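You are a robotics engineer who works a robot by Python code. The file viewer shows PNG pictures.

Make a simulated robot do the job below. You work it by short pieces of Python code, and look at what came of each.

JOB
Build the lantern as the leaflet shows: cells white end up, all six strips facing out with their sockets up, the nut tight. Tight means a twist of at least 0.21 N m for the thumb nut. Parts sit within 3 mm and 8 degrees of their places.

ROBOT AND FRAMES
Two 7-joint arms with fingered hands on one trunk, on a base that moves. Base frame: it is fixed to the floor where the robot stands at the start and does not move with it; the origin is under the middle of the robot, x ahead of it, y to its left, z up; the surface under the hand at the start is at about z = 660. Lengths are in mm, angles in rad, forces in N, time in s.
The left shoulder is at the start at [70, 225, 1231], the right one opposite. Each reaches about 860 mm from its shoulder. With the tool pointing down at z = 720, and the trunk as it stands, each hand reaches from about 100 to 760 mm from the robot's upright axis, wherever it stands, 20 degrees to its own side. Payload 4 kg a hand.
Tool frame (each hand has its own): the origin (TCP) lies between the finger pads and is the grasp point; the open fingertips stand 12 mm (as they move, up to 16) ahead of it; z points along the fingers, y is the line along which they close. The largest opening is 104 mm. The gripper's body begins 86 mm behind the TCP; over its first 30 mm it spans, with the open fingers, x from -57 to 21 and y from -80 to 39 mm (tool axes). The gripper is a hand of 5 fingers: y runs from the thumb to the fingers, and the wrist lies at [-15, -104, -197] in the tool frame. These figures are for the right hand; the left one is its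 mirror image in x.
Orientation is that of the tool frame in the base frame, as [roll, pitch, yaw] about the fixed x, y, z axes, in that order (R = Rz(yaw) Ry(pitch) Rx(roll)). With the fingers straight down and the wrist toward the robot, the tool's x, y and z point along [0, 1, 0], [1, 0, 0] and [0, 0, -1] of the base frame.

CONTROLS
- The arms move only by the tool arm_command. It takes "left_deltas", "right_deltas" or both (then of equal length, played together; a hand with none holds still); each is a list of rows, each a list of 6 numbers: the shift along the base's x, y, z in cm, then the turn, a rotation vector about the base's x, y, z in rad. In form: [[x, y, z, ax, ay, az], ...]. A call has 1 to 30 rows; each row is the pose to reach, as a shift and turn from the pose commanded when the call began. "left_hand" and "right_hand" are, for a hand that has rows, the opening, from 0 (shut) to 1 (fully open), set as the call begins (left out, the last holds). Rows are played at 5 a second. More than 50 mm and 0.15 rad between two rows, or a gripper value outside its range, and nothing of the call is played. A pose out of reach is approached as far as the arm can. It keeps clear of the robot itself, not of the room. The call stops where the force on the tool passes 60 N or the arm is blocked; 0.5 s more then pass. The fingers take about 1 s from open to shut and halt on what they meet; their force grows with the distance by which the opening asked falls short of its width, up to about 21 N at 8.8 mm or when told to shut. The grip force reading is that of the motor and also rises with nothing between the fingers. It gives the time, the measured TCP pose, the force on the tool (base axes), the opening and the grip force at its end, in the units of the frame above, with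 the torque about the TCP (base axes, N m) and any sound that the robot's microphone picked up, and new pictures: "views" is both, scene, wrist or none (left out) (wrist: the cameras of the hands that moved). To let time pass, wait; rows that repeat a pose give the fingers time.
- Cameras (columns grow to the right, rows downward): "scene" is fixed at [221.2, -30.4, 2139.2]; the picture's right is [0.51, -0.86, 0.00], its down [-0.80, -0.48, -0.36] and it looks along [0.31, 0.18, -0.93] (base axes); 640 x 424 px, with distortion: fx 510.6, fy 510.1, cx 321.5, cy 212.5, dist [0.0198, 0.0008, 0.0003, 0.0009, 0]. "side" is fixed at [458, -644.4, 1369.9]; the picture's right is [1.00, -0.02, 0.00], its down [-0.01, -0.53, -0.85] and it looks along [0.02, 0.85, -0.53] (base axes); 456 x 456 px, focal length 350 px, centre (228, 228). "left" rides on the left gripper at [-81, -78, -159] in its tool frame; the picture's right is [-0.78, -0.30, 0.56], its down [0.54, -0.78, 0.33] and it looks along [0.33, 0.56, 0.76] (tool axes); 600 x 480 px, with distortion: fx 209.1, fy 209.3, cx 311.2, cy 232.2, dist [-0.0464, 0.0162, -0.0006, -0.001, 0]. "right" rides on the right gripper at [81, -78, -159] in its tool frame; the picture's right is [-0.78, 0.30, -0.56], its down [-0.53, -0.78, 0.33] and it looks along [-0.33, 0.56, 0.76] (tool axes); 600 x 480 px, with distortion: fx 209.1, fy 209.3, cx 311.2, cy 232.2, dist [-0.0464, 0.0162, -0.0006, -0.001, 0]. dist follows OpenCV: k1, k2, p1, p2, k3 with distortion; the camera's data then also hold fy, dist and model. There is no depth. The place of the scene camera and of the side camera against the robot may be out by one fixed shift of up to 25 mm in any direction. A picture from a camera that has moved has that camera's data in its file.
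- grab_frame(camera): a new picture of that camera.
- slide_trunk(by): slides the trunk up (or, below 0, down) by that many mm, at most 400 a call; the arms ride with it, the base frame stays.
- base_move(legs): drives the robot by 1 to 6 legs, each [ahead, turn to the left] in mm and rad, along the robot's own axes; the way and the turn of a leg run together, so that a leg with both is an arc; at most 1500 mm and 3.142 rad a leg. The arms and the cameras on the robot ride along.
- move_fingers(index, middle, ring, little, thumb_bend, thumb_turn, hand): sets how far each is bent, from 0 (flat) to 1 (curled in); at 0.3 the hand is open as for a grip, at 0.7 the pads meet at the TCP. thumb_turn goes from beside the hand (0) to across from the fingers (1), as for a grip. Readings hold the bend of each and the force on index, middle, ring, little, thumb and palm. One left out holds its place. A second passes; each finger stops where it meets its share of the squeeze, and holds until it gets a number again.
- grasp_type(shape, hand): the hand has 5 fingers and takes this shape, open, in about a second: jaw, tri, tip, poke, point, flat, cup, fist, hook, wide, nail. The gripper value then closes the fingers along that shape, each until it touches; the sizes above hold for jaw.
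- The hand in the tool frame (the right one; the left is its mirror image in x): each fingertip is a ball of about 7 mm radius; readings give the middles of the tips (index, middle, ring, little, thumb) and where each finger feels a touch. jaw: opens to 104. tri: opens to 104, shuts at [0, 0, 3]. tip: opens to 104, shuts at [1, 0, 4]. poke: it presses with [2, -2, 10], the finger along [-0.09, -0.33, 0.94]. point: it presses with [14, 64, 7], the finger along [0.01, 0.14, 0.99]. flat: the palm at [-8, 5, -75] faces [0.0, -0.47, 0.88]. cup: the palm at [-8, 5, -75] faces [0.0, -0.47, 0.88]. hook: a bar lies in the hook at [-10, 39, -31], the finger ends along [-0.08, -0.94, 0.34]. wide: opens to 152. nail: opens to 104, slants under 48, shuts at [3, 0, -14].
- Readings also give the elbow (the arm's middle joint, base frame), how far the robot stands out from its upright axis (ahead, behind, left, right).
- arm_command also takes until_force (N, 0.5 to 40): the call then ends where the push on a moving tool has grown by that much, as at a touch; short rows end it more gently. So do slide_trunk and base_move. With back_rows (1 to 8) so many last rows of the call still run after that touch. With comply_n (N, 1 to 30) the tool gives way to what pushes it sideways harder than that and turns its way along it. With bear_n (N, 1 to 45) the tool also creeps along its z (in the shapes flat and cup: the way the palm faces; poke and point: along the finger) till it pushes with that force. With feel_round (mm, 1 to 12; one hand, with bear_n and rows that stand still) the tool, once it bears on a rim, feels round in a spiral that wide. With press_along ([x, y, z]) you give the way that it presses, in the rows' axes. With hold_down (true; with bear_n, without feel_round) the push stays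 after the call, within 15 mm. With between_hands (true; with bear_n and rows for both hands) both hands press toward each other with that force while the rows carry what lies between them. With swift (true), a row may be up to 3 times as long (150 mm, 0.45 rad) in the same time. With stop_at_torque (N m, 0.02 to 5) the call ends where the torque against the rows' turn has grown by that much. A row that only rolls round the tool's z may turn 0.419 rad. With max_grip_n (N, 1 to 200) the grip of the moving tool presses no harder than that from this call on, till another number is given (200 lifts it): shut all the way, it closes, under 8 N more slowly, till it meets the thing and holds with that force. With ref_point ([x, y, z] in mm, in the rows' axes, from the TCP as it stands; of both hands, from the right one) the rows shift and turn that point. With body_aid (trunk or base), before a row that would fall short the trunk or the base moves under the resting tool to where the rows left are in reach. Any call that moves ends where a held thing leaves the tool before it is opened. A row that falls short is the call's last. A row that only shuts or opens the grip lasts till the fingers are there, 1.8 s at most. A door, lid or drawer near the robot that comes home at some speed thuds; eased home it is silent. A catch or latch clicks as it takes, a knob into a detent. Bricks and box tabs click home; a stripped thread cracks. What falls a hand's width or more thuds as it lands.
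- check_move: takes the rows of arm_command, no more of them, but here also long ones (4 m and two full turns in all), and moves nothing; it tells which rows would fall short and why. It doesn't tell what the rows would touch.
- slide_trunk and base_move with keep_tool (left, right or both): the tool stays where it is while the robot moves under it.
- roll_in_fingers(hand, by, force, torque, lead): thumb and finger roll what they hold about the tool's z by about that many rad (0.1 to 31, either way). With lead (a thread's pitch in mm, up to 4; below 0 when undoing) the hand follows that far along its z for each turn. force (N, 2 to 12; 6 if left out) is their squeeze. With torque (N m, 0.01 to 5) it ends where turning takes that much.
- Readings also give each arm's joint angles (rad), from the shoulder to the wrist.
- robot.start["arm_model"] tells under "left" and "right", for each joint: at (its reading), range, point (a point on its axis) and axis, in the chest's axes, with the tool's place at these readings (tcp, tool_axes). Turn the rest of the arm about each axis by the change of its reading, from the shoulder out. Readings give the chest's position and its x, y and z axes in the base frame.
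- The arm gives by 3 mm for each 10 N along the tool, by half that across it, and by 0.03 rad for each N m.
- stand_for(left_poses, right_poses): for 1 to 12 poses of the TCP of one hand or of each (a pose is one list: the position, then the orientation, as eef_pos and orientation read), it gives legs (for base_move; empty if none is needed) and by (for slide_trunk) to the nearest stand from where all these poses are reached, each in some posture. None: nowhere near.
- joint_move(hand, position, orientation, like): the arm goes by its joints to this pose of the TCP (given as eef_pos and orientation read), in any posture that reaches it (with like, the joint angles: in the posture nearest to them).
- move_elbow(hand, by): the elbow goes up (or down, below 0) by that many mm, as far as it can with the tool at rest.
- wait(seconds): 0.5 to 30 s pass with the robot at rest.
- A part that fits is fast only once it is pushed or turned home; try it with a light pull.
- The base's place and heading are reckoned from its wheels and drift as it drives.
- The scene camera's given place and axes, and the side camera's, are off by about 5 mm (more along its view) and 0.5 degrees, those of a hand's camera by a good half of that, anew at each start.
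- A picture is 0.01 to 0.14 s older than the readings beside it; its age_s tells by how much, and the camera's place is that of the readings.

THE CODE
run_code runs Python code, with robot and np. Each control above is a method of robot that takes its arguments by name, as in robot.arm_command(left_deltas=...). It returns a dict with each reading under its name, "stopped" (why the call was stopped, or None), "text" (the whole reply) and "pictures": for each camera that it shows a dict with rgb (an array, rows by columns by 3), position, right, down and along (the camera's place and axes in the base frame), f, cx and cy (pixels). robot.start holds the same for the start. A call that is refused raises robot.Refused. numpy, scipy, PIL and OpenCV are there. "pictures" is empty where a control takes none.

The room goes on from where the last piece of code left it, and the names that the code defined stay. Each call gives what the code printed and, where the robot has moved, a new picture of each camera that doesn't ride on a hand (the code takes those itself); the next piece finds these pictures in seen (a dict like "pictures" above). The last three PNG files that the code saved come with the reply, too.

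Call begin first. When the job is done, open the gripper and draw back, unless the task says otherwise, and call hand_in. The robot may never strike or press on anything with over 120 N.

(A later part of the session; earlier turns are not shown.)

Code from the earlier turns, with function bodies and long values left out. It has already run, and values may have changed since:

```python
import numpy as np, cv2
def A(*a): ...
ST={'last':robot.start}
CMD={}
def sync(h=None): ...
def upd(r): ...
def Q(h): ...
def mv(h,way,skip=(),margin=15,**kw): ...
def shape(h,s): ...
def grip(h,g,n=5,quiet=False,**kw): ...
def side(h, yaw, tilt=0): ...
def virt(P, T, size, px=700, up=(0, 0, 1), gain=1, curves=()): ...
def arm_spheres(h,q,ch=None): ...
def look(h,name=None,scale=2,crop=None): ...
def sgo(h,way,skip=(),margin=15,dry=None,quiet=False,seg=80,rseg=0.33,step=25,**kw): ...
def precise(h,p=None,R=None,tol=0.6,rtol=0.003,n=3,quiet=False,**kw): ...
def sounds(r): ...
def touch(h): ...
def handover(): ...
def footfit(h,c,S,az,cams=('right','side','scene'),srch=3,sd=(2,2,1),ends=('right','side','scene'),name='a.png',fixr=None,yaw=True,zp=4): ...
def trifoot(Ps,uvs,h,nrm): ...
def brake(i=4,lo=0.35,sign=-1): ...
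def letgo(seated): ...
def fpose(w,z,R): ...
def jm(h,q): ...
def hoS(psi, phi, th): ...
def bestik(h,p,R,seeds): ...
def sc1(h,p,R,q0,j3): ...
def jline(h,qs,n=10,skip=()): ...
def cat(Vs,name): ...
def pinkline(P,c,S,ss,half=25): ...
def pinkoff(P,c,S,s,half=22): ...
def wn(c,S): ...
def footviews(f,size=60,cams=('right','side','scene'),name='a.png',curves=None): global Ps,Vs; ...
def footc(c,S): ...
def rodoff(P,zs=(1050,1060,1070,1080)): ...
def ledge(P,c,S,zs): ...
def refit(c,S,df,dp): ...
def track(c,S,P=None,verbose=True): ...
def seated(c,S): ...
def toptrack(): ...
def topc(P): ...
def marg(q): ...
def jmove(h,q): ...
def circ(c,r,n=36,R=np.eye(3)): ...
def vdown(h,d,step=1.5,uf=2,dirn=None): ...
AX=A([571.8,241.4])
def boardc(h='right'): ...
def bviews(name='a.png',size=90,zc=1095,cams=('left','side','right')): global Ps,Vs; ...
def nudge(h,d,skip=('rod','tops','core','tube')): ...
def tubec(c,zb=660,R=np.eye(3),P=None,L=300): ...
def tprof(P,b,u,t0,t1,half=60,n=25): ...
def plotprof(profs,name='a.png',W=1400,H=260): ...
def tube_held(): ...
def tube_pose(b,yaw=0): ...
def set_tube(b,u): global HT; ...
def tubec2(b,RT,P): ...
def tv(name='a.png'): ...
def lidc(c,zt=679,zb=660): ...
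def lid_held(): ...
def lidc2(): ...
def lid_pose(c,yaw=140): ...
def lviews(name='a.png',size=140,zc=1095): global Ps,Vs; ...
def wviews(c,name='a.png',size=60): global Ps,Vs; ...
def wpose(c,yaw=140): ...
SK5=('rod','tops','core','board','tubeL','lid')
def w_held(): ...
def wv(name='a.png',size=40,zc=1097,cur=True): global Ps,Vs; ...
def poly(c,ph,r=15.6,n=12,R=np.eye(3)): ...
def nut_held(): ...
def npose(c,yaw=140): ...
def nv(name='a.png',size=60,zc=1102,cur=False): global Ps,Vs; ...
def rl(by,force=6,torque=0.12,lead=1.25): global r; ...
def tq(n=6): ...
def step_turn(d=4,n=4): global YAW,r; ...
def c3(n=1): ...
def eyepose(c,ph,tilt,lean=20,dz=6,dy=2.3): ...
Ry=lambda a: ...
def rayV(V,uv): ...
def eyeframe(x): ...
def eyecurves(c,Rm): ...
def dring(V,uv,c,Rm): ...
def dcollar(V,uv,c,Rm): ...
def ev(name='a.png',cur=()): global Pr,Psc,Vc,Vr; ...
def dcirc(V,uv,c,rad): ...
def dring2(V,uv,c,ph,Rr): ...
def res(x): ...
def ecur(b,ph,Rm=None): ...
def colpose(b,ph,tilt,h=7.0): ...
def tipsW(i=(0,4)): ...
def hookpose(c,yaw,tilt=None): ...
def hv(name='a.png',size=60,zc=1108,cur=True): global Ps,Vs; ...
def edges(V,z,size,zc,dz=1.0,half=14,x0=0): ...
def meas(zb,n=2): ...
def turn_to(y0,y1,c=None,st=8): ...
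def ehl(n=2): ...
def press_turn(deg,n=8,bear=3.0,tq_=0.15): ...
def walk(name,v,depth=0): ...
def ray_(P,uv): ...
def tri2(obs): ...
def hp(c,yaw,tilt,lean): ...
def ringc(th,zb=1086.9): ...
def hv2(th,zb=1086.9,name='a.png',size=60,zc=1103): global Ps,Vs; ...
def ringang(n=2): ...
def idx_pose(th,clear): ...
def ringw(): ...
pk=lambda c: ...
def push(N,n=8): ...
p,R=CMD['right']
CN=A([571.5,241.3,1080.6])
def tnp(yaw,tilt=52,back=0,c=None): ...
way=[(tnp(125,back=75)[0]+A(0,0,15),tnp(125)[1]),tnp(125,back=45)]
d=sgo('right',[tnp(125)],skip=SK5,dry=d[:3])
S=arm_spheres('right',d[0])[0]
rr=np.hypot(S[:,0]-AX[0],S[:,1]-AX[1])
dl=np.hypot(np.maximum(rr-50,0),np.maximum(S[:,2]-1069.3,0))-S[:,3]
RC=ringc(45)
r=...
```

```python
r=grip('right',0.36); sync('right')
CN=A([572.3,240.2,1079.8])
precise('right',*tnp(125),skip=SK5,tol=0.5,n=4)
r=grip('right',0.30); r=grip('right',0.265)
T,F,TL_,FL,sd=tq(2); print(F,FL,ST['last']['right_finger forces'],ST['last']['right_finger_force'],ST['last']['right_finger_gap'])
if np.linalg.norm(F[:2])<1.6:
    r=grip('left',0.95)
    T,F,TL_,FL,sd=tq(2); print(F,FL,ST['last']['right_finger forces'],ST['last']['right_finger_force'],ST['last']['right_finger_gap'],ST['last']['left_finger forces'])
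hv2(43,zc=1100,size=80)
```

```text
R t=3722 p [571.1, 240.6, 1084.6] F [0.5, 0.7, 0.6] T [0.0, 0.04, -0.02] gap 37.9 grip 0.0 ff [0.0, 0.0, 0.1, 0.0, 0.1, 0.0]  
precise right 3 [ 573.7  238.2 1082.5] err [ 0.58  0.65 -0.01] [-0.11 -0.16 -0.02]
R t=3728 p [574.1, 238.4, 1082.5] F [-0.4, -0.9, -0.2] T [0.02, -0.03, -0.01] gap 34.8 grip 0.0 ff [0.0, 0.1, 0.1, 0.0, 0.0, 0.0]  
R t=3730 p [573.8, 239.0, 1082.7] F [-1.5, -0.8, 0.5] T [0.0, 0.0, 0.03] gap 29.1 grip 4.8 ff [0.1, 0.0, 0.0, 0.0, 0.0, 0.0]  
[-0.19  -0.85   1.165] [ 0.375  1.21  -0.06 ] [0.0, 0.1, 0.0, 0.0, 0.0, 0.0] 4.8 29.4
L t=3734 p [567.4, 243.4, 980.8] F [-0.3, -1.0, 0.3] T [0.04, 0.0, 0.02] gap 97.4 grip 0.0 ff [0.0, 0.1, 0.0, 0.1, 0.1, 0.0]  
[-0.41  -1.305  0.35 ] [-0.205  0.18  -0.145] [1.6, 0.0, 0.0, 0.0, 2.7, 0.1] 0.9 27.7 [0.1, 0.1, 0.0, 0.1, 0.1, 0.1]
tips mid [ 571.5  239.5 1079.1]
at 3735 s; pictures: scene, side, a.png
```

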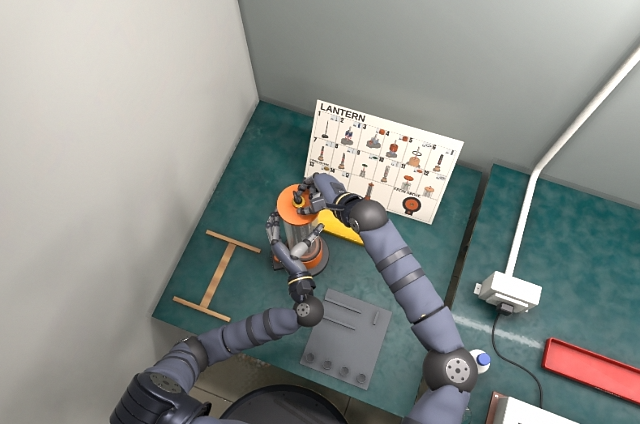

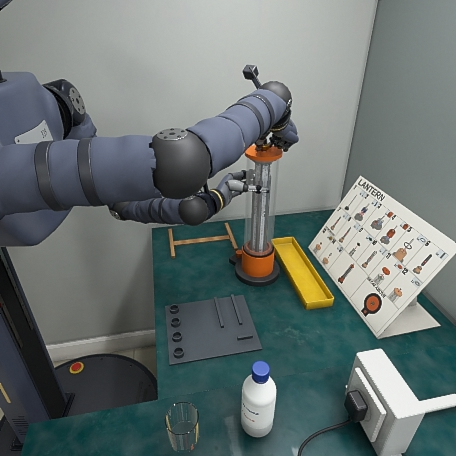

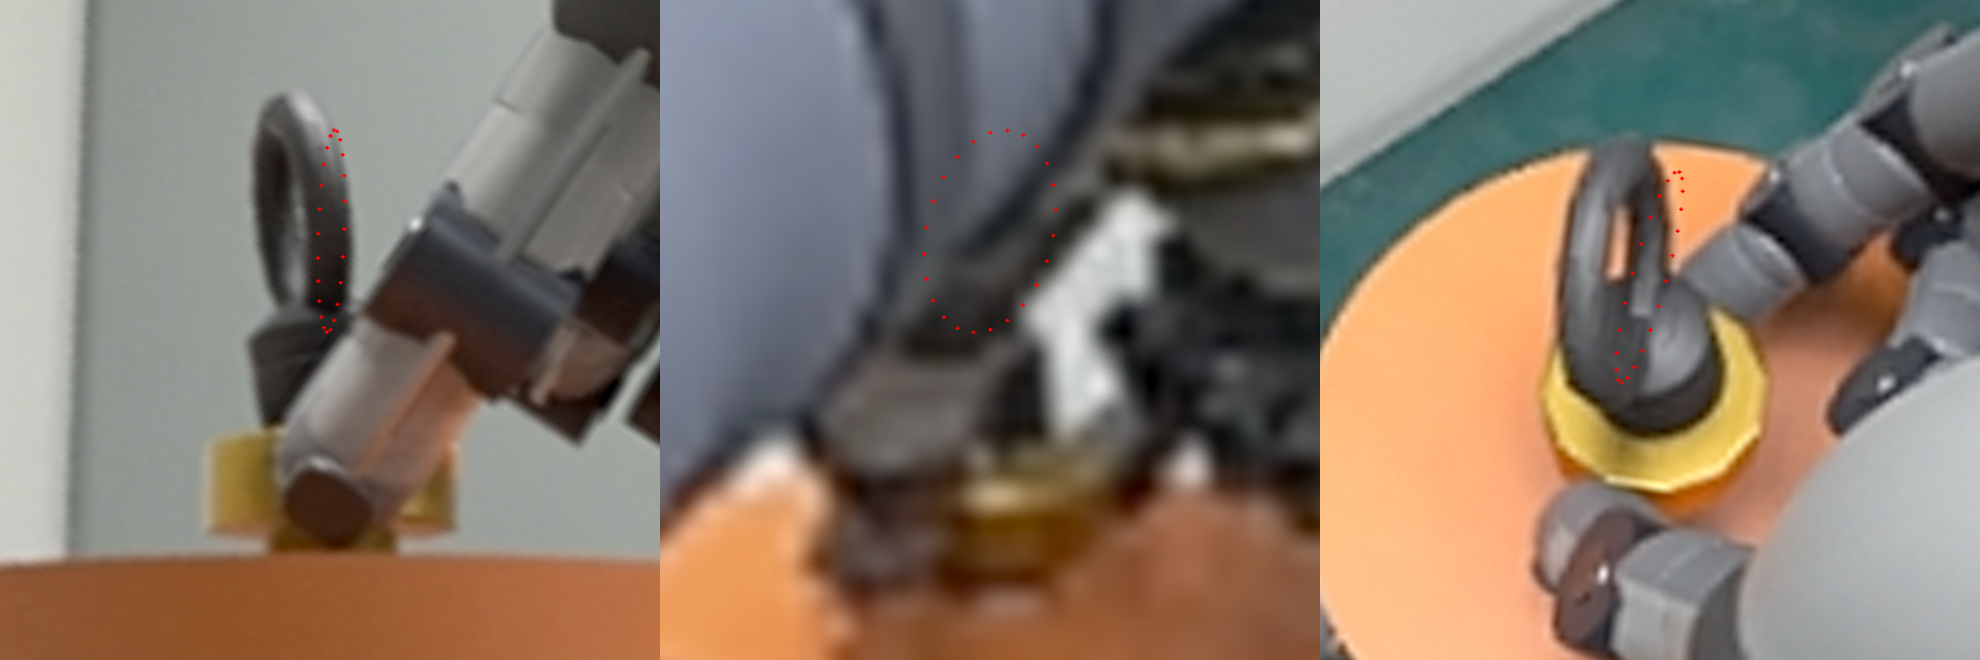

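```python
r=grip('left',0.92,max_grip_n=7)
print(r['left_bend'],r['left_fingertips'])
r=upd(robot.move_fingers(hand='left',index=0.6,thumb_bend=0.6))
print(r['stopped'],r['left_bend'],r['left_finger forces'],r['left_fingertips'],r.get('left_touch'))
T,F,TL_,FL,sd=tq(3); L=ST['last']; print(F,FL,TL_,L['right_finger forces'],L['right_finger_force'],L['right_finger_gap'],L['left_finger forces'])
```

```text
L t=3736 p [567.6, 243.5, 980.7] F [-0.7, -0.2, 0.0] T [-0.01, -0.04, 0.04] gap 94.7 grip 0.0 ff [0.0, 0.0, 0.1, 0.0, 0.1, 0.0] STOP: stopped in row 5 (right hand): the held thing left the tool; the commanded pose is now the measured one 
[0.34, 0.33, 0.33, 0.35, 0.33, 0.97] [[-6.0, 55.1, 3.4], [10.1, 55.1, 4.0], [26.6, 56.1, -0.2], [42.8, 54.2, -17.7], [-1.6, -55.8, 3.0]]
None [0.38, 0.33, 0.33, 0.37, 0.36, 0.97] [0.2, 0.0, 0.1, 0.1, 2.6, 0.0] [[-6.3, 46.1, 6.0], [10.1, 55.1, 4.0], [26.6, 56.1, -0.2], [41.7, 52.6, -16.8], [-3.8, -47.2, 4.3]] [None, None, None, None, [-2.4, -43.2, 3.7]]
[ 1.42  -0.86  -0.243] [-0.397 -4.28  -0.307] [ 0.01  -0.02  -0.003] [0.0, 0.0, 0.1, 0.1, 0.0, 0.0] 0.0 26.1 [0.1, 0.1, 0.1, 0.1, 0.0, 0.0]
at 3740 s; pictures: scene, side
```

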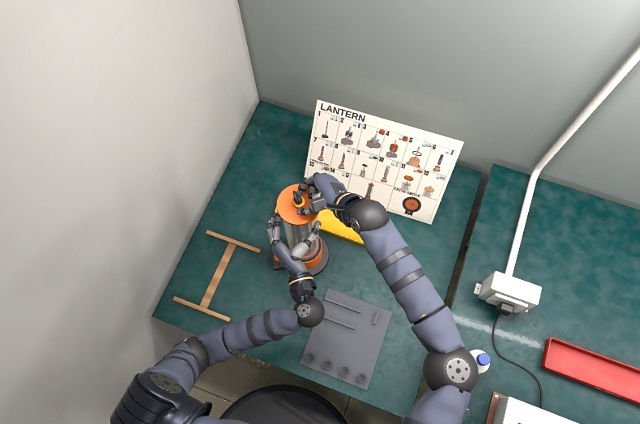

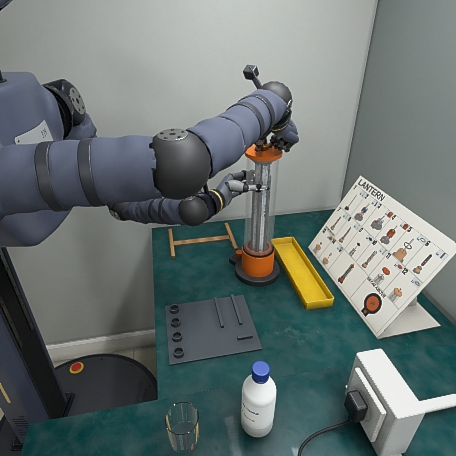

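```python
r=robot.arm_command(left_deltas=[[0,0,0,0,0,0]]*5,left_hand=1.0); upd(r); print(r['stopped'])
for i in range(6):
    r=upd(robot.wait(seconds=0.5)); print(r['left_mean force'],r['left_finger forces'],r['left_finger_gap'],'|',r['right_mean force'],r['right_finger forces'],r['right_finger_force'],r['right_finger_gap'])
hv2(43,zc=1100,size=80)
```

```text
None
[0.06, -0.28, 0.11] [0.1, 0.0, 0.1, 0.1, 0.1, 0.1] 101.7 | [0.57, 0.58, -0.38] [0.9, 0.1, 0.0, 0.0, 0.3, 0.1] 0.0 30.6
[-0.05, -0.11, 0.07] [0.1, 0.0, 0.0, 0.0, 0.1, 0.1] 101.7 | [0.78, 0.46, 0.41] [1.0, 0.1, 0.0, 0.0, 0.2, 0.1] 0.1 28.2
[-0.24, 0.23, -0.37] [0.0, 0.0, 0.0, 0.0, 0.0, 0.1] 101.7 | [1.04, 0.52, -0.08] [1.0, 0.0, 0.1, 0.0, 0.2, 0.0] 0.1 28.2
[0.12, -0.12, 0.35] [0.0, 0.0, 0.0, 0.1, 0.0, 0.0] 101.7 | [0.89, 0.23, 0.31] [1.1, 0.1, 0.0, 0.1, 0.2, 0.0] 0.0 28.6
[-0.12, -0.18, -0.01] [0.0, 0.0, 0.0, 0.1, 0.0, 0.0] 101.7 | [0.76, 0.15, 0.1] [1.0, 0.0, 0.1, 0.1, 0.3, 0.1] 0.2 30.4
[-0.09, -0.25, 0.08] [0.1, 0.0, 0.0, 0.0, 0.0, 0.0] 101.7 | [0.56, 0.35, -0.08] [0.6, 0.0, 0.0, 0.0, 0.2, 0.0] 0.0 29.7
tips mid [ 572.2  240.1 1078.5]
at 3747 s; pictures: scene, side, a.png
```

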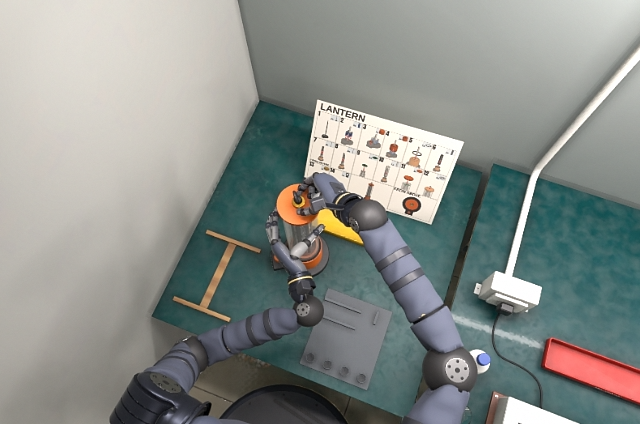

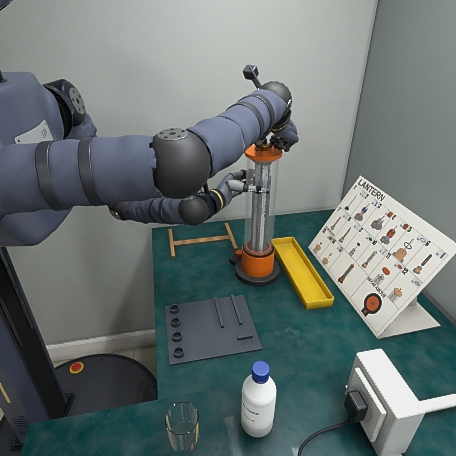

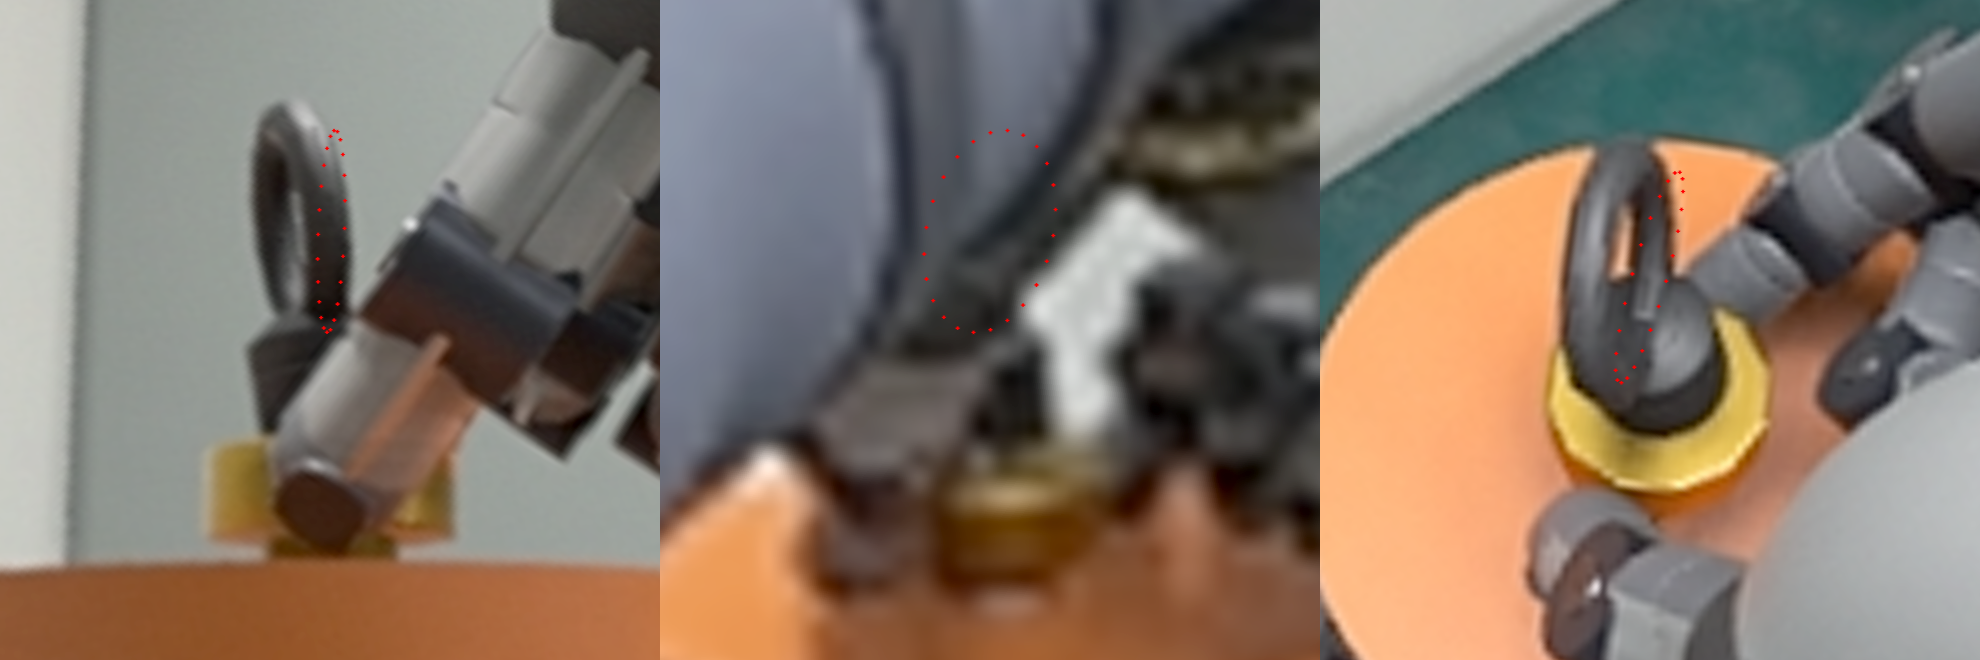

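```python
sync('right'); sync('left')
import inspect
r=robot.wait(seconds=0.5)
print(r['text'][:3000])
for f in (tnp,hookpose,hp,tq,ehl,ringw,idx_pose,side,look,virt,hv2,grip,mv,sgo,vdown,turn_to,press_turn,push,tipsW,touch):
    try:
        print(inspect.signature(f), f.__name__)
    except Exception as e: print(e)
from PIL import Image
for c in ('left','right','side'):
    p=robot.grab_frame(camera=c)['pictures'][c]
    Image.fromarray(p['rgb']).resize((p['rgb'].shape[1]*2,p['rgb'].shape[0]*2),Image.LANCZOS).save(f'{c}.png')
```

```text
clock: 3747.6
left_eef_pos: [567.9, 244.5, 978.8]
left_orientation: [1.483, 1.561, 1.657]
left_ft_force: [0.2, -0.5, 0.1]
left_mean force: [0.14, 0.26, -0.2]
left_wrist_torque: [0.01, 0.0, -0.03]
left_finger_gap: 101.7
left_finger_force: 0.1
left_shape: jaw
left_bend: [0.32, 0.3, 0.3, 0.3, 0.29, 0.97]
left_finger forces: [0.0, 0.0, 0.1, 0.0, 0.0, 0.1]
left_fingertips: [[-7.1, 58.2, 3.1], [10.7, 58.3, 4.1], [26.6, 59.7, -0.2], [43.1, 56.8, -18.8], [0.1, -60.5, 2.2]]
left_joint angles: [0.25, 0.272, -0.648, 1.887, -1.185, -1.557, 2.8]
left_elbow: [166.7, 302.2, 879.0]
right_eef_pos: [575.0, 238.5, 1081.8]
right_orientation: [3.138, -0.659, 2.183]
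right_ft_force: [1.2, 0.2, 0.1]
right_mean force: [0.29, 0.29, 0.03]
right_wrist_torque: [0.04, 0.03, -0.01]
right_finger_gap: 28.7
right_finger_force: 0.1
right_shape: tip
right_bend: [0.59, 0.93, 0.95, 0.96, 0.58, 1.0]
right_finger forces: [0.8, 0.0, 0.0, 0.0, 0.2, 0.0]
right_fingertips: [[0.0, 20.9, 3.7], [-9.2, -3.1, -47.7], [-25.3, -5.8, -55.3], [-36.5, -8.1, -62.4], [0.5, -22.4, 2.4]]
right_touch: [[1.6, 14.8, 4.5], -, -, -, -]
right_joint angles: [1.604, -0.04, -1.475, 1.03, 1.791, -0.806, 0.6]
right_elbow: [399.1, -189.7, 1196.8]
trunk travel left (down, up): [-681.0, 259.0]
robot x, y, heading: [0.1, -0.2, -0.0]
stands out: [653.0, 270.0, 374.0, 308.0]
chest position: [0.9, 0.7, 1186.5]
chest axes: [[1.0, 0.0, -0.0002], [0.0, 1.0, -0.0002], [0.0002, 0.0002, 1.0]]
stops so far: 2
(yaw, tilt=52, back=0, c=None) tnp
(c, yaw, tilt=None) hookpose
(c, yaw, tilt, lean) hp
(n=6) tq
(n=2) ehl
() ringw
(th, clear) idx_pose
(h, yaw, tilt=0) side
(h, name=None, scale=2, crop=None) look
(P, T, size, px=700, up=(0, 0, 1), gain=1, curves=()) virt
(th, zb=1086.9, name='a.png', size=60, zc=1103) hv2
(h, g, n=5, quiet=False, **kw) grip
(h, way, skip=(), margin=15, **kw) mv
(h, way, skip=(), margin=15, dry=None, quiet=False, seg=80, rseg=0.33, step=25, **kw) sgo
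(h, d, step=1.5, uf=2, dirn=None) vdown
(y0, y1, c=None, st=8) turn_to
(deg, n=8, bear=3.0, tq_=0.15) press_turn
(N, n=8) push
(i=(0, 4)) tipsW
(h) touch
at 3748 s; pictures: scene, side, left.png, right.png, side.png
```

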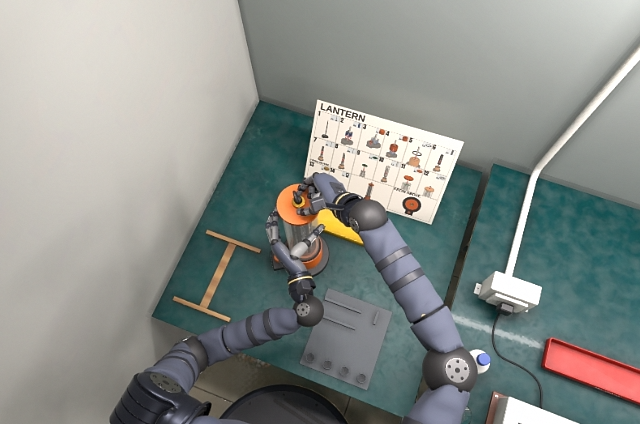

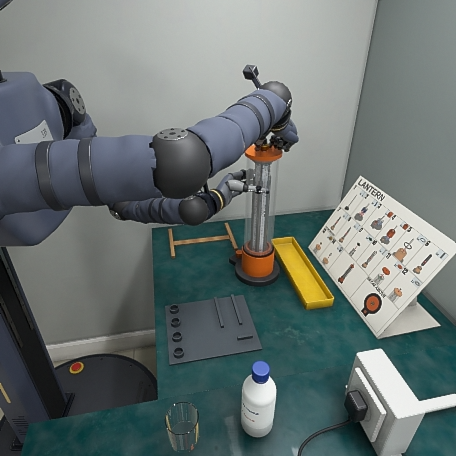

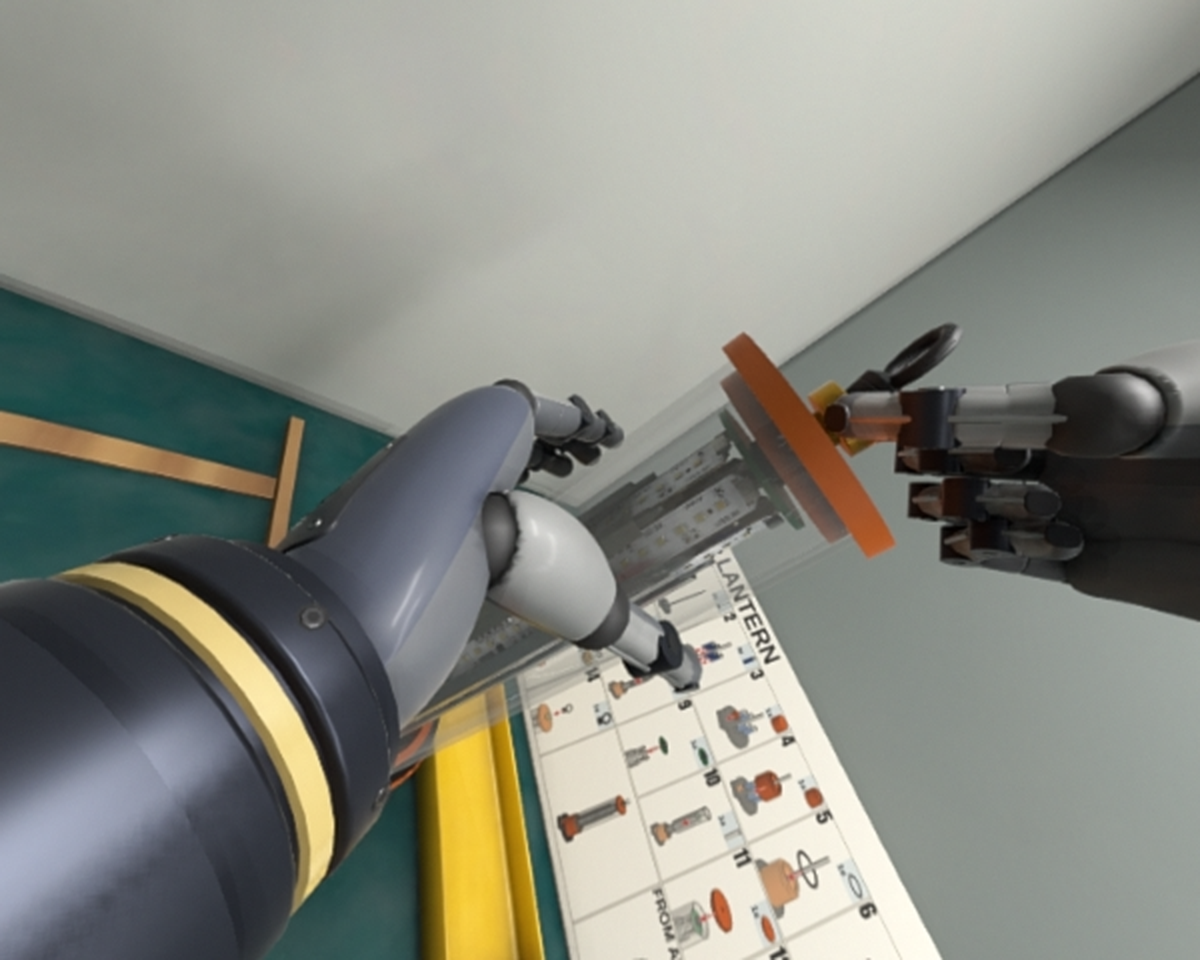

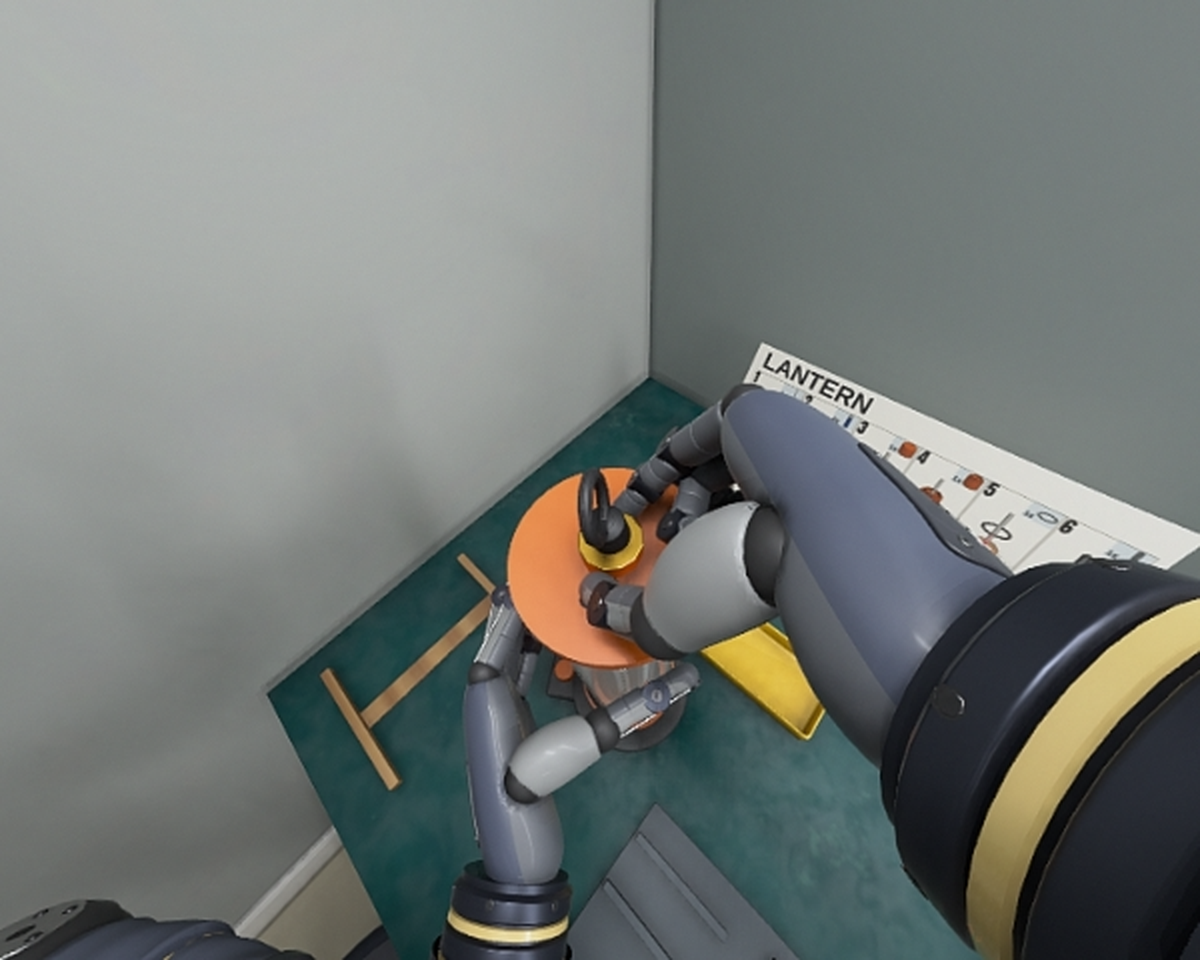

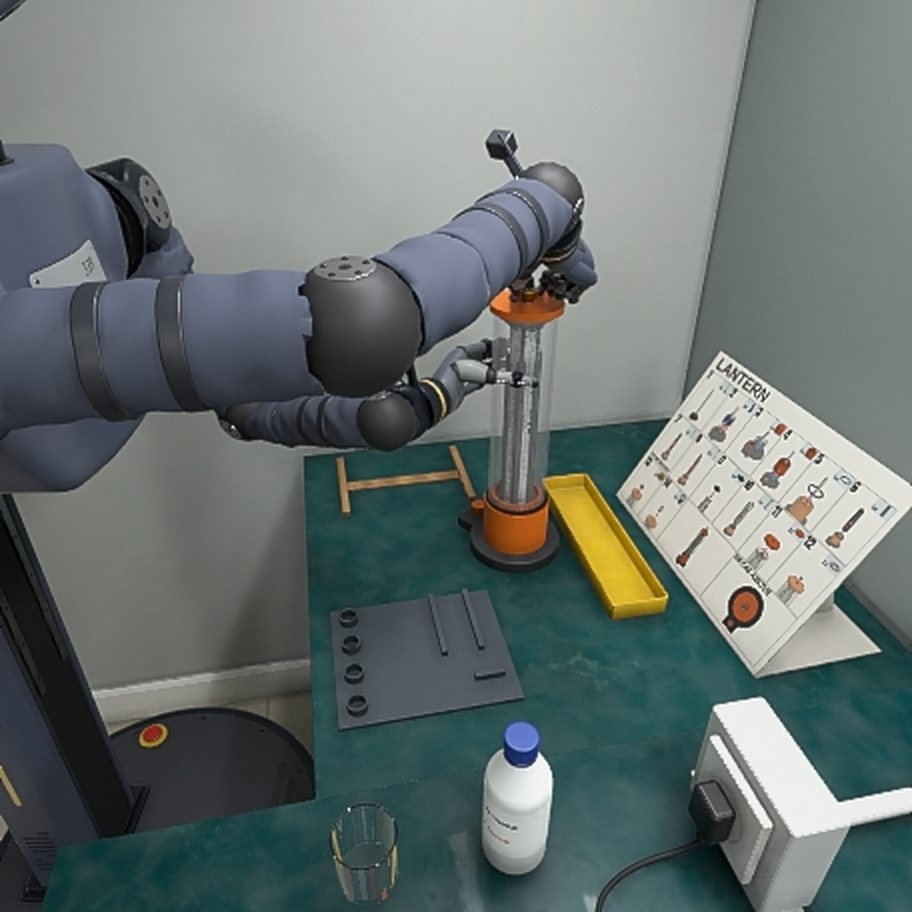

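```python
print(CN, CMD['right'])
r=grip('right',0.36)
CN2=np.array(CN,float)+np.array([0,0,2.5])
print(tnp(125), tnp(125,c=CN2))
import dis
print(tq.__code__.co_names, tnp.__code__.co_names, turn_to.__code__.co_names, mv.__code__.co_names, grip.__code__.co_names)
print(tq(4))
print(tipsW())
```

```text
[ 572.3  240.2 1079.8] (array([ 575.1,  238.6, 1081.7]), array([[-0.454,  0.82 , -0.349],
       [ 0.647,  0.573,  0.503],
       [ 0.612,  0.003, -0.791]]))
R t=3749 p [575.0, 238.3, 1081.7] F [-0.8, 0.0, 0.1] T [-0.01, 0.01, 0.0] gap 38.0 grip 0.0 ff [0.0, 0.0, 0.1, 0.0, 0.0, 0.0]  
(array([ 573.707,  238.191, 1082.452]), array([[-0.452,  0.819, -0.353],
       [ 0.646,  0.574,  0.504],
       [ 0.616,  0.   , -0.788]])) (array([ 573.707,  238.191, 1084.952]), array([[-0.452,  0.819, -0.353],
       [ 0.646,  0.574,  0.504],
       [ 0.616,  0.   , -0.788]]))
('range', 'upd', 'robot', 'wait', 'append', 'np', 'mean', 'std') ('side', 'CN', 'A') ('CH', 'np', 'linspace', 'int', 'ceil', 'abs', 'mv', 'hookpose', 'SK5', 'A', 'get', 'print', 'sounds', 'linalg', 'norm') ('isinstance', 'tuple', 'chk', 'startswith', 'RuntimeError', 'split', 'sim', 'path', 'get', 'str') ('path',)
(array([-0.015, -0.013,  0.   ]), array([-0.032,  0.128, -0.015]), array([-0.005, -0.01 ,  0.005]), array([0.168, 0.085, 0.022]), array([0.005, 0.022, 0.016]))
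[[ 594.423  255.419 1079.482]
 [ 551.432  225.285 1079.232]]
at 3751 s; pictures: scene, side
```

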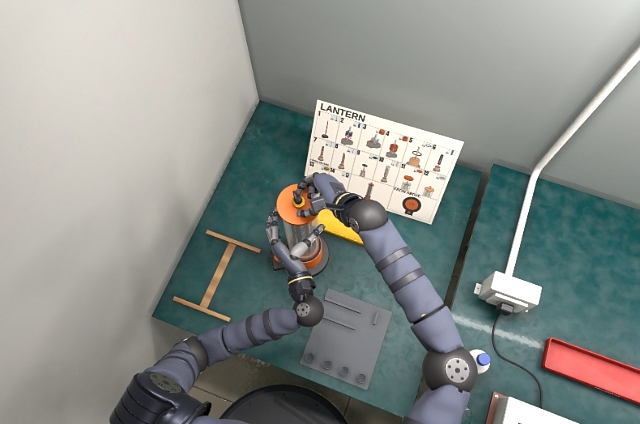

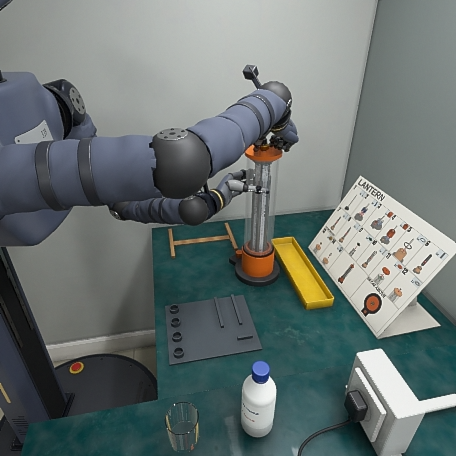

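```python
from scipy.spatial.transform import Rotation as Rot_
def rd(n=4,dt=0.5):
    out=[robot.wait(seconds=dt) for _ in range(n)]
    r=out[-1]
    F=np.mean([o['right_mean force'] for o in out],0); T=np.mean([o['right_wrist_torque'] for o in out],0)
    FL=np.mean([o['left_mean force'] for o in out],0); TL=np.mean([o['left_wrist_torque'] for o in out],0)
    p=np.array(r['right_eef_pos']); Rm=Rot_.from_euler('xyz',r['right_orientation']).as_matrix()
    tips=np.array(r['right_fingertips'])[[0,4]]@Rm.T+p
    mid=tips.mean(0)
    Ta=T+np.cross((p-mid)/1000,F)
    ff=np.mean([o['right_finger forces'] for o in out],0)
    d=tips[0]-tips[1]
    print(f"F {F.round(1)} Tax {Ta.round(3)} ff {ff[[0,4]].round(1)} grip {r['right_finger_force']} gap {r['right_finger_gap']} tips z {tips[:,2].round(1)} mid {mid.round(1)} dist {np.linalg.norm(d):.1f} line {np.degrees(np.arctan2(d[1],d[0])):.1f} | FL {FL.round(1)} ffL {r['left_finger forces']}")
    return dict(F=F,T=Ta,mid=mid,p=p,R=Rm,tips=tips,ff=ff,r=r,FL=FL,TL=TL)
def rstep(d=(0,0,0),yaw=0,g=None,n=2,ref=None,**kw):
    rows=[[d[0]/10*min(1,(i+1)/max(1,n-1)),d[1]/10*min(1,(i+1)/max(1,n-1)),d[2]/10*min(1,(i+1)/max(1,n-1)),0,0,np.radians(yaw)*min(1,(i+1)/max(1,n-1))] for i in range(n)]
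    a=dict(right_deltas=rows,**kw)
    if g is not None: a['right_hand']=g
    if ref is not None: a['ref_point']=[float(x) for x in ref]
    r=robot.arm_command(**a)
    if r['stopped']: print('STOP',r['stopped'])
    for l in r['text'].split('\n'):
        if 'sound' in l.lower() or 'heard' in l.lower(): print(l)
    return r
s0=rd(12)
rstep((0,0,2.3)); s=rd(1)
for g in (0.265,0.225):
    rstep(g=g,n=6); s=rd(2)
```

```text
F [ 0.2  0.1 -0. ] Tax [-0.006 -0.008 -0.004] ff [0. 0.] grip 0.0 gap 38.0 tips z [1079.1 1078.8] mid [ 573.3  240.4 1078.9] dist 52.5 line 35.0 | FL [-0.  -0.1  0.1] ffL [0.1, 0.0, 0.0, 0.1, 0.0, 0.1]
F [0.  0.1 0. ] Tax [ 0.04 -0.02 -0.02] ff [0. 0.] grip 0.0 gap 38.0 tips z [1081.2 1080.9] mid [ 572.8  240.1 1081. ] dist 52.5 line 35.0 | FL [ 0.1 -0.4 -0.2] ffL [0.0, 0.0, 0.0, 0.1, 0.1, 0.1]
F [ 0.2 -0.6  0.9] Tax [0.035 0.03  0.015] ff [0.8 1. ] grip 0.3 gap 24.1 tips z [1080.5 1081.5] mid [ 573.6  239.5 1081. ] dist 42.7 line 35.5 | FL [-0.2  0.   0. ] ffL [0.1, 0.0, 0.0, 0.1, 0.0, 0.0]
F [ 0.3 -0.3  0.7] Tax [-0.006  0.025 -0.009] ff [1.1 1. ] grip 0.1 gap 24.6 tips z [1080. 1081.] mid [ 573.4  240.7 1080.5] dist 42.9 line 35.2 | FL [ 0. -0.  0.] ffL [0.0, 0.0, 0.0, 0.0, 0.1, 0.1]
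at 3764 s; pictures: scene, side
```

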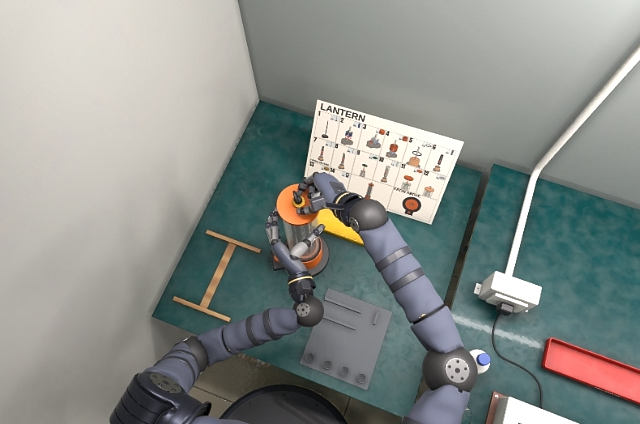

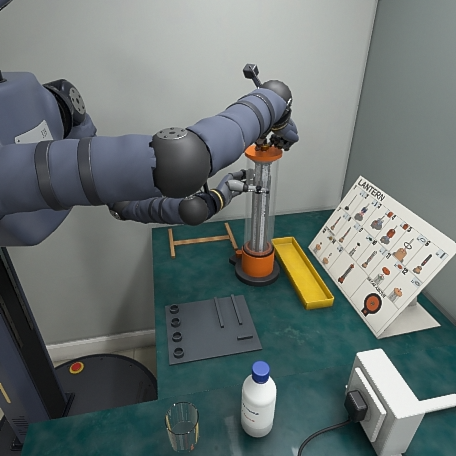

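```python
for g in (0.19,0.155):
    rstep(g=g,n=6); s=rd(2)
    if min(s['ff'][[0,4]])<0.5: break
```

```text
F [-0.5 -2.1  0.1] Tax [-0.026  0.009  0.002] ff [ 9.8 11.6] grip 9.4 gap 22.7 tips z [1081. 1082.] mid [ 572.7  238.  1081.5] dist 38.2 line 36.9 | FL [ 0.2  0.1 -0. ] ffL [0.0, 0.0, 0.0, 0.1, 0.1, 0.1]
F [ 0.2 -2.8 -0.1] Tax [0.023 0.016 0.007] ff [14.4 16.3] grip 17.3 gap 23.5 tips z [1079.6 1081.9] mid [ 572.7  237.6 1080.7] dist 38.1 line 36.4 | FL [-0.  -0.3  0.1] ffL [0.1, 0.0, 0.1, 0.0, 0.0, 0.0]
at 3770 s; pictures: scene, side
```

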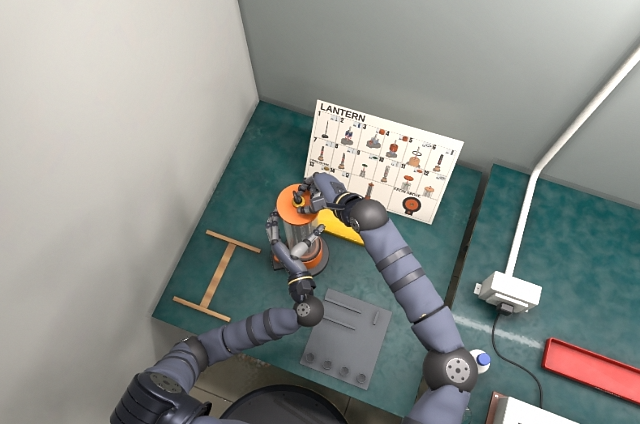

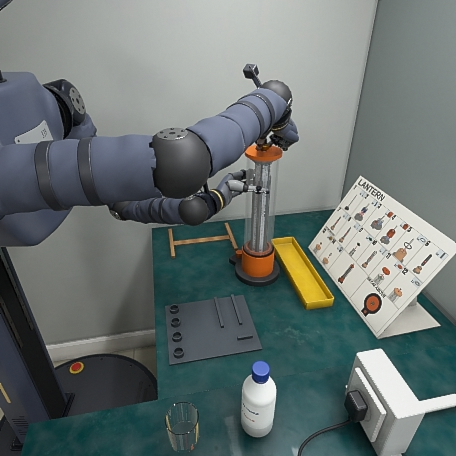

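```python
def centre(tol=0.7,k=0.25,mx=0.7,it=6,s=None):
    for i in range(it):
        if s is None: s=rd(2)
        f=s['F'][:2]
        if np.linalg.norm(f)<tol: break
        d=f*k; n=np.linalg.norm(d)
        if n>mx: d*=mx/n
        rstep((d[0],d[1],0)); s=None
    if s is None: s=rd(2)
    return s
s=centre(s=s)
look('right','a.png',3,(230,200,400,340))
```

```text
F [-0.5 -2.9 -0.3] Tax [-0.047  0.004  0.021] ff [14.6 16.5] grip 17.3 gap 23.5 tips z [1079.5 1081.8] mid [ 572.7  237.6 1080.6] dist 38.1 line 36.4 | FL [ 0.1 -0.1 -0. ] ffL [0.0, 0.0, 0.1, 0.0, 0.0, 0.0]
F [-0.1 -0.8 -1.4] Tax [-0.001  0.001  0.019] ff [8.5 9.6] grip 10.8 gap 22.6 tips z [1082.3 1083.6] mid [ 573.2  237.4 1082.9] dist 38.4 line 36.4 | FL [-0.2 -0.2 -0.1] ffL [0.0, 0.0, 0.0, 0.1, 0.0, 0.0]
F [ 0.6 -0.2 -0.4] Tax [-0.004  0.002  0.016] ff [8.9 9. ] grip 10.2 gap 22.4 tips z [1081.6 1083.5] mid [ 573.3  237.5 1082.5] dist 39.4 line 36.7 | FL [ 0.2 -0.3 -0. ] ffL [0.0, 0.0, 0.0, 0.1, 0.0, 0.0]
at 3775 s; pictures: scene, side, a.png
```

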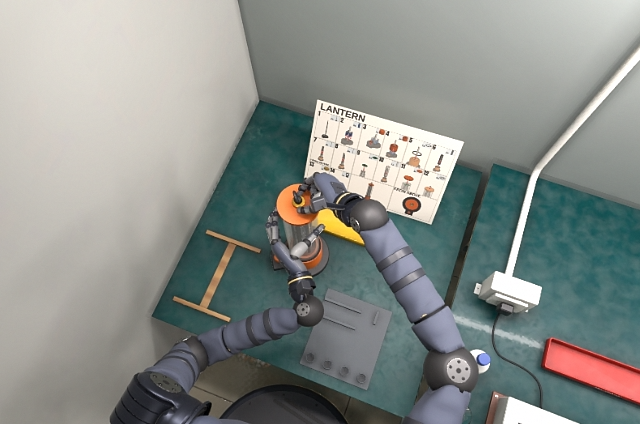

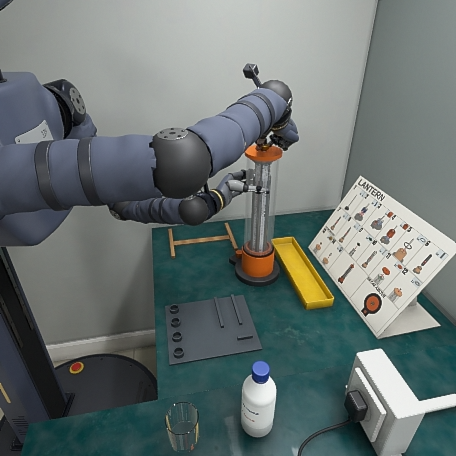

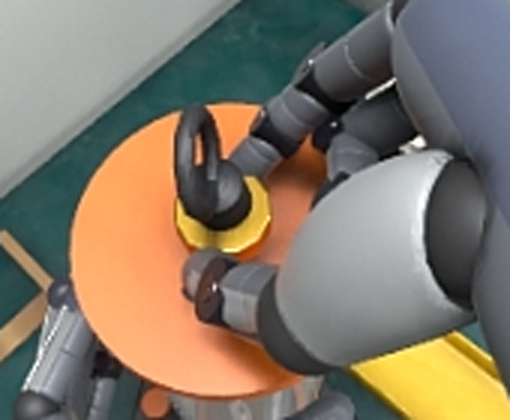

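```python
for i in range(5):
    f=s['F'][:2]; d=np.clip(f*0.2,-0.4,0.4)
    rstep((d[0],d[1],-1.0)); s=rd(2)
    if s['F'][2]>8 or min(s['ff'][[0,4]])<3 or s['tips'][:,2].min()<1077.3: break
```

```text
F [ 1.2 -1.1 -0.2] Tax [-0.021  0.004  0.022] ff [13.6 13.1] grip 12.0 gap 22.9 tips z [1080.4 1081.3] mid [ 573.3  238.3 1080.9] dist 36.7 line 34.2 | FL [0.  0.1 0.2] ffL [0.0, 0.0, 0.1, 0.0, 0.1, 0.0]
F [ 2.7 -3.1  0.3] Tax [-0.063  0.067 -0.027] ff [17.  15.8] grip 20.3 gap 25.2 tips z [1081.2 1080. ] mid [ 575.2  238.2 1080.6] dist 37.0 line 42.0 | FL [-0.1 -0.1 -0. ] ffL [0.1, 0.0, 0.1, 0.1, 0.0, 0.1]
F [ 2.4 -2.   1. ] Tax [ 0.034 -0.03   0.097] ff [16.1 16.4] grip 17.7 gap 23.5 tips z [1081.3 1080.9] mid [ 574.7  236.2 1081.1] dist 36.5 line 34.0 | FL [ 0.2  0.1 -0.1] ffL [0.0, 0.1, 0.0, 0.0, 0.0, 0.0]
F [ 2.  -1.3  2.3] Tax [-0.005  0.003  0.097] ff [15.9 16.6] grip 18.0 gap 23.5 tips z [1080.9 1080.6] mid [ 575.1  236.2 1080.8] dist 36.0 line 34.0 | FL [ 0.2  0.  -0.1] ffL [0.1, 0.0, 0.1, 0.0, 0.1, 0.0]
F [ 1.5 -0.7  3.9] Tax [0.005 0.015 0.087] ff [15.8 16. ] grip 18.0 gap 23.5 tips z [1080.3 1080.4] mid [ 574.1  237.  1080.3] dist 35.5 line 35.1 | FL [0.2 0.1 0.2] ffL [0.0, 0.0, 0.0, 0.0, 0.0, 0.0]
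at 3784 s; pictures: scene, side
```

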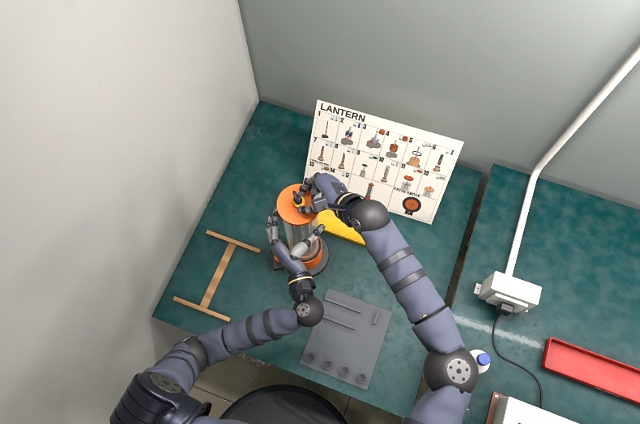

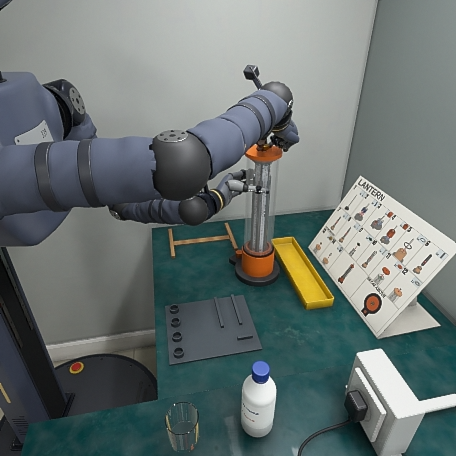

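```python
for i in range(4):
    f=s['F'][:2]; d=np.clip(f*0.25,-0.5,0.5)
    rstep((d[0],d[1],-0.9)); s=rd(2)
    if s['F'][2]>8 or min(s['ff'][[0,4]])<3 or s['tips'][:,2].min()<1077.3: break
print(s['r']['right_touch'], s['r']['right_fingertips'], s['r']['right_bend'])
look('right','a.png',4,(240,200,400,340))
look('left','b.png',4,(370,140,560,300))
```

```text
F [ 1.8 -0.5  5.2] Tax [ 0.048 -0.005  0.098] ff [15.8 15.8] grip 17.7 gap 23.5 tips z [1080.1 1080.2] mid [ 574.1  236.9 1080.1] dist 35.5 line 35.1 | FL [ 0.1  0.2 -0. ] ffL [0.1, 0.1, 0.0, 0.0, 0.0, 0.0]
F [ 1.5 -0.4  6.9] Tax [-0.004  0.006  0.083] ff [16.  15.6] grip 17.9 gap 23.6 tips z [1079.8 1080.7] mid [ 574.1  237.3 1080.2] dist 35.0 line 33.7 | FL [0.1 0.1 0.1] ffL [0.2, 0.1, 0.0, 0.1, 0.0, 0.1]
F [ 0.7 -1.7  7.9] Tax [-0.011  0.009  0.029] ff [16.2 15.9] grip 19.0 gap 25.1 tips z [1080.8 1078.5] mid [ 575.7  238.2 1079.6] dist 34.7 line 38.4 | FL [0.4 0.1 0.1] ffL [0.0, 0.0, 0.0, 0.0, 0.0, 0.0]
F [ 4.1 -6.6  6.4] Tax [-0.039  0.142  0.087] ff [0. 0.] grip 4.7 gap 16.9 tips z [1078.5 1078.9] mid [ 577.5  230.9 1078.7] dist 22.8 line 38.3 | FL [ 0.1 -0.1 -0.2] ffL [0.0, 0.0, 0.0, 0.0, 0.0, 0.0]
Traceback (most recent call last):
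  File "code663", line 5, in <module>
    print(s['r']['right_touch'], s['r']['right_fingertips'], s['r']['right_bend'])
          ~~~~~~^^^^^^^^^^^^^^^
KeyError: 'right_touch'
at 3792 s; pictures: scene, side
```

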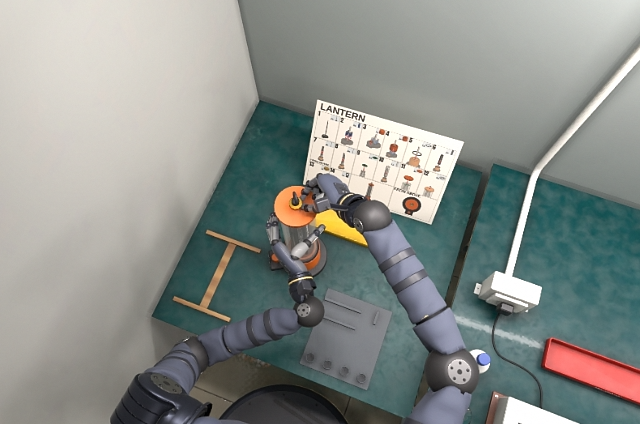

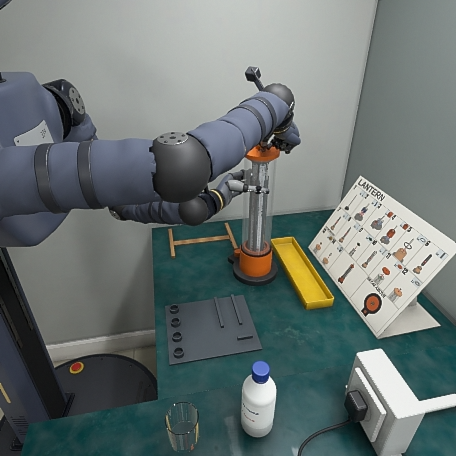

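```python
s=rd(2)
look('right','a.png',4,(220,190,400,350))
look('left','b.png',3,(230,130,560,380))
```

```text
F [ 4.6 -4.   6.8] Tax [-0.04   0.002  0.072] ff [ 0.8 12.4] grip 0.0 gap 15.5 tips z [1075.6 1077.4] mid [ 577.4  233.4 1076.5] dist 28.4 line 37.6 | FL [-0.   0.  -0.1] ffL [0.0, 0.0, 0.0, 0.0, 0.1, 0.0]
at 3793 s; pictures: scene, side, a.png, b.png
```

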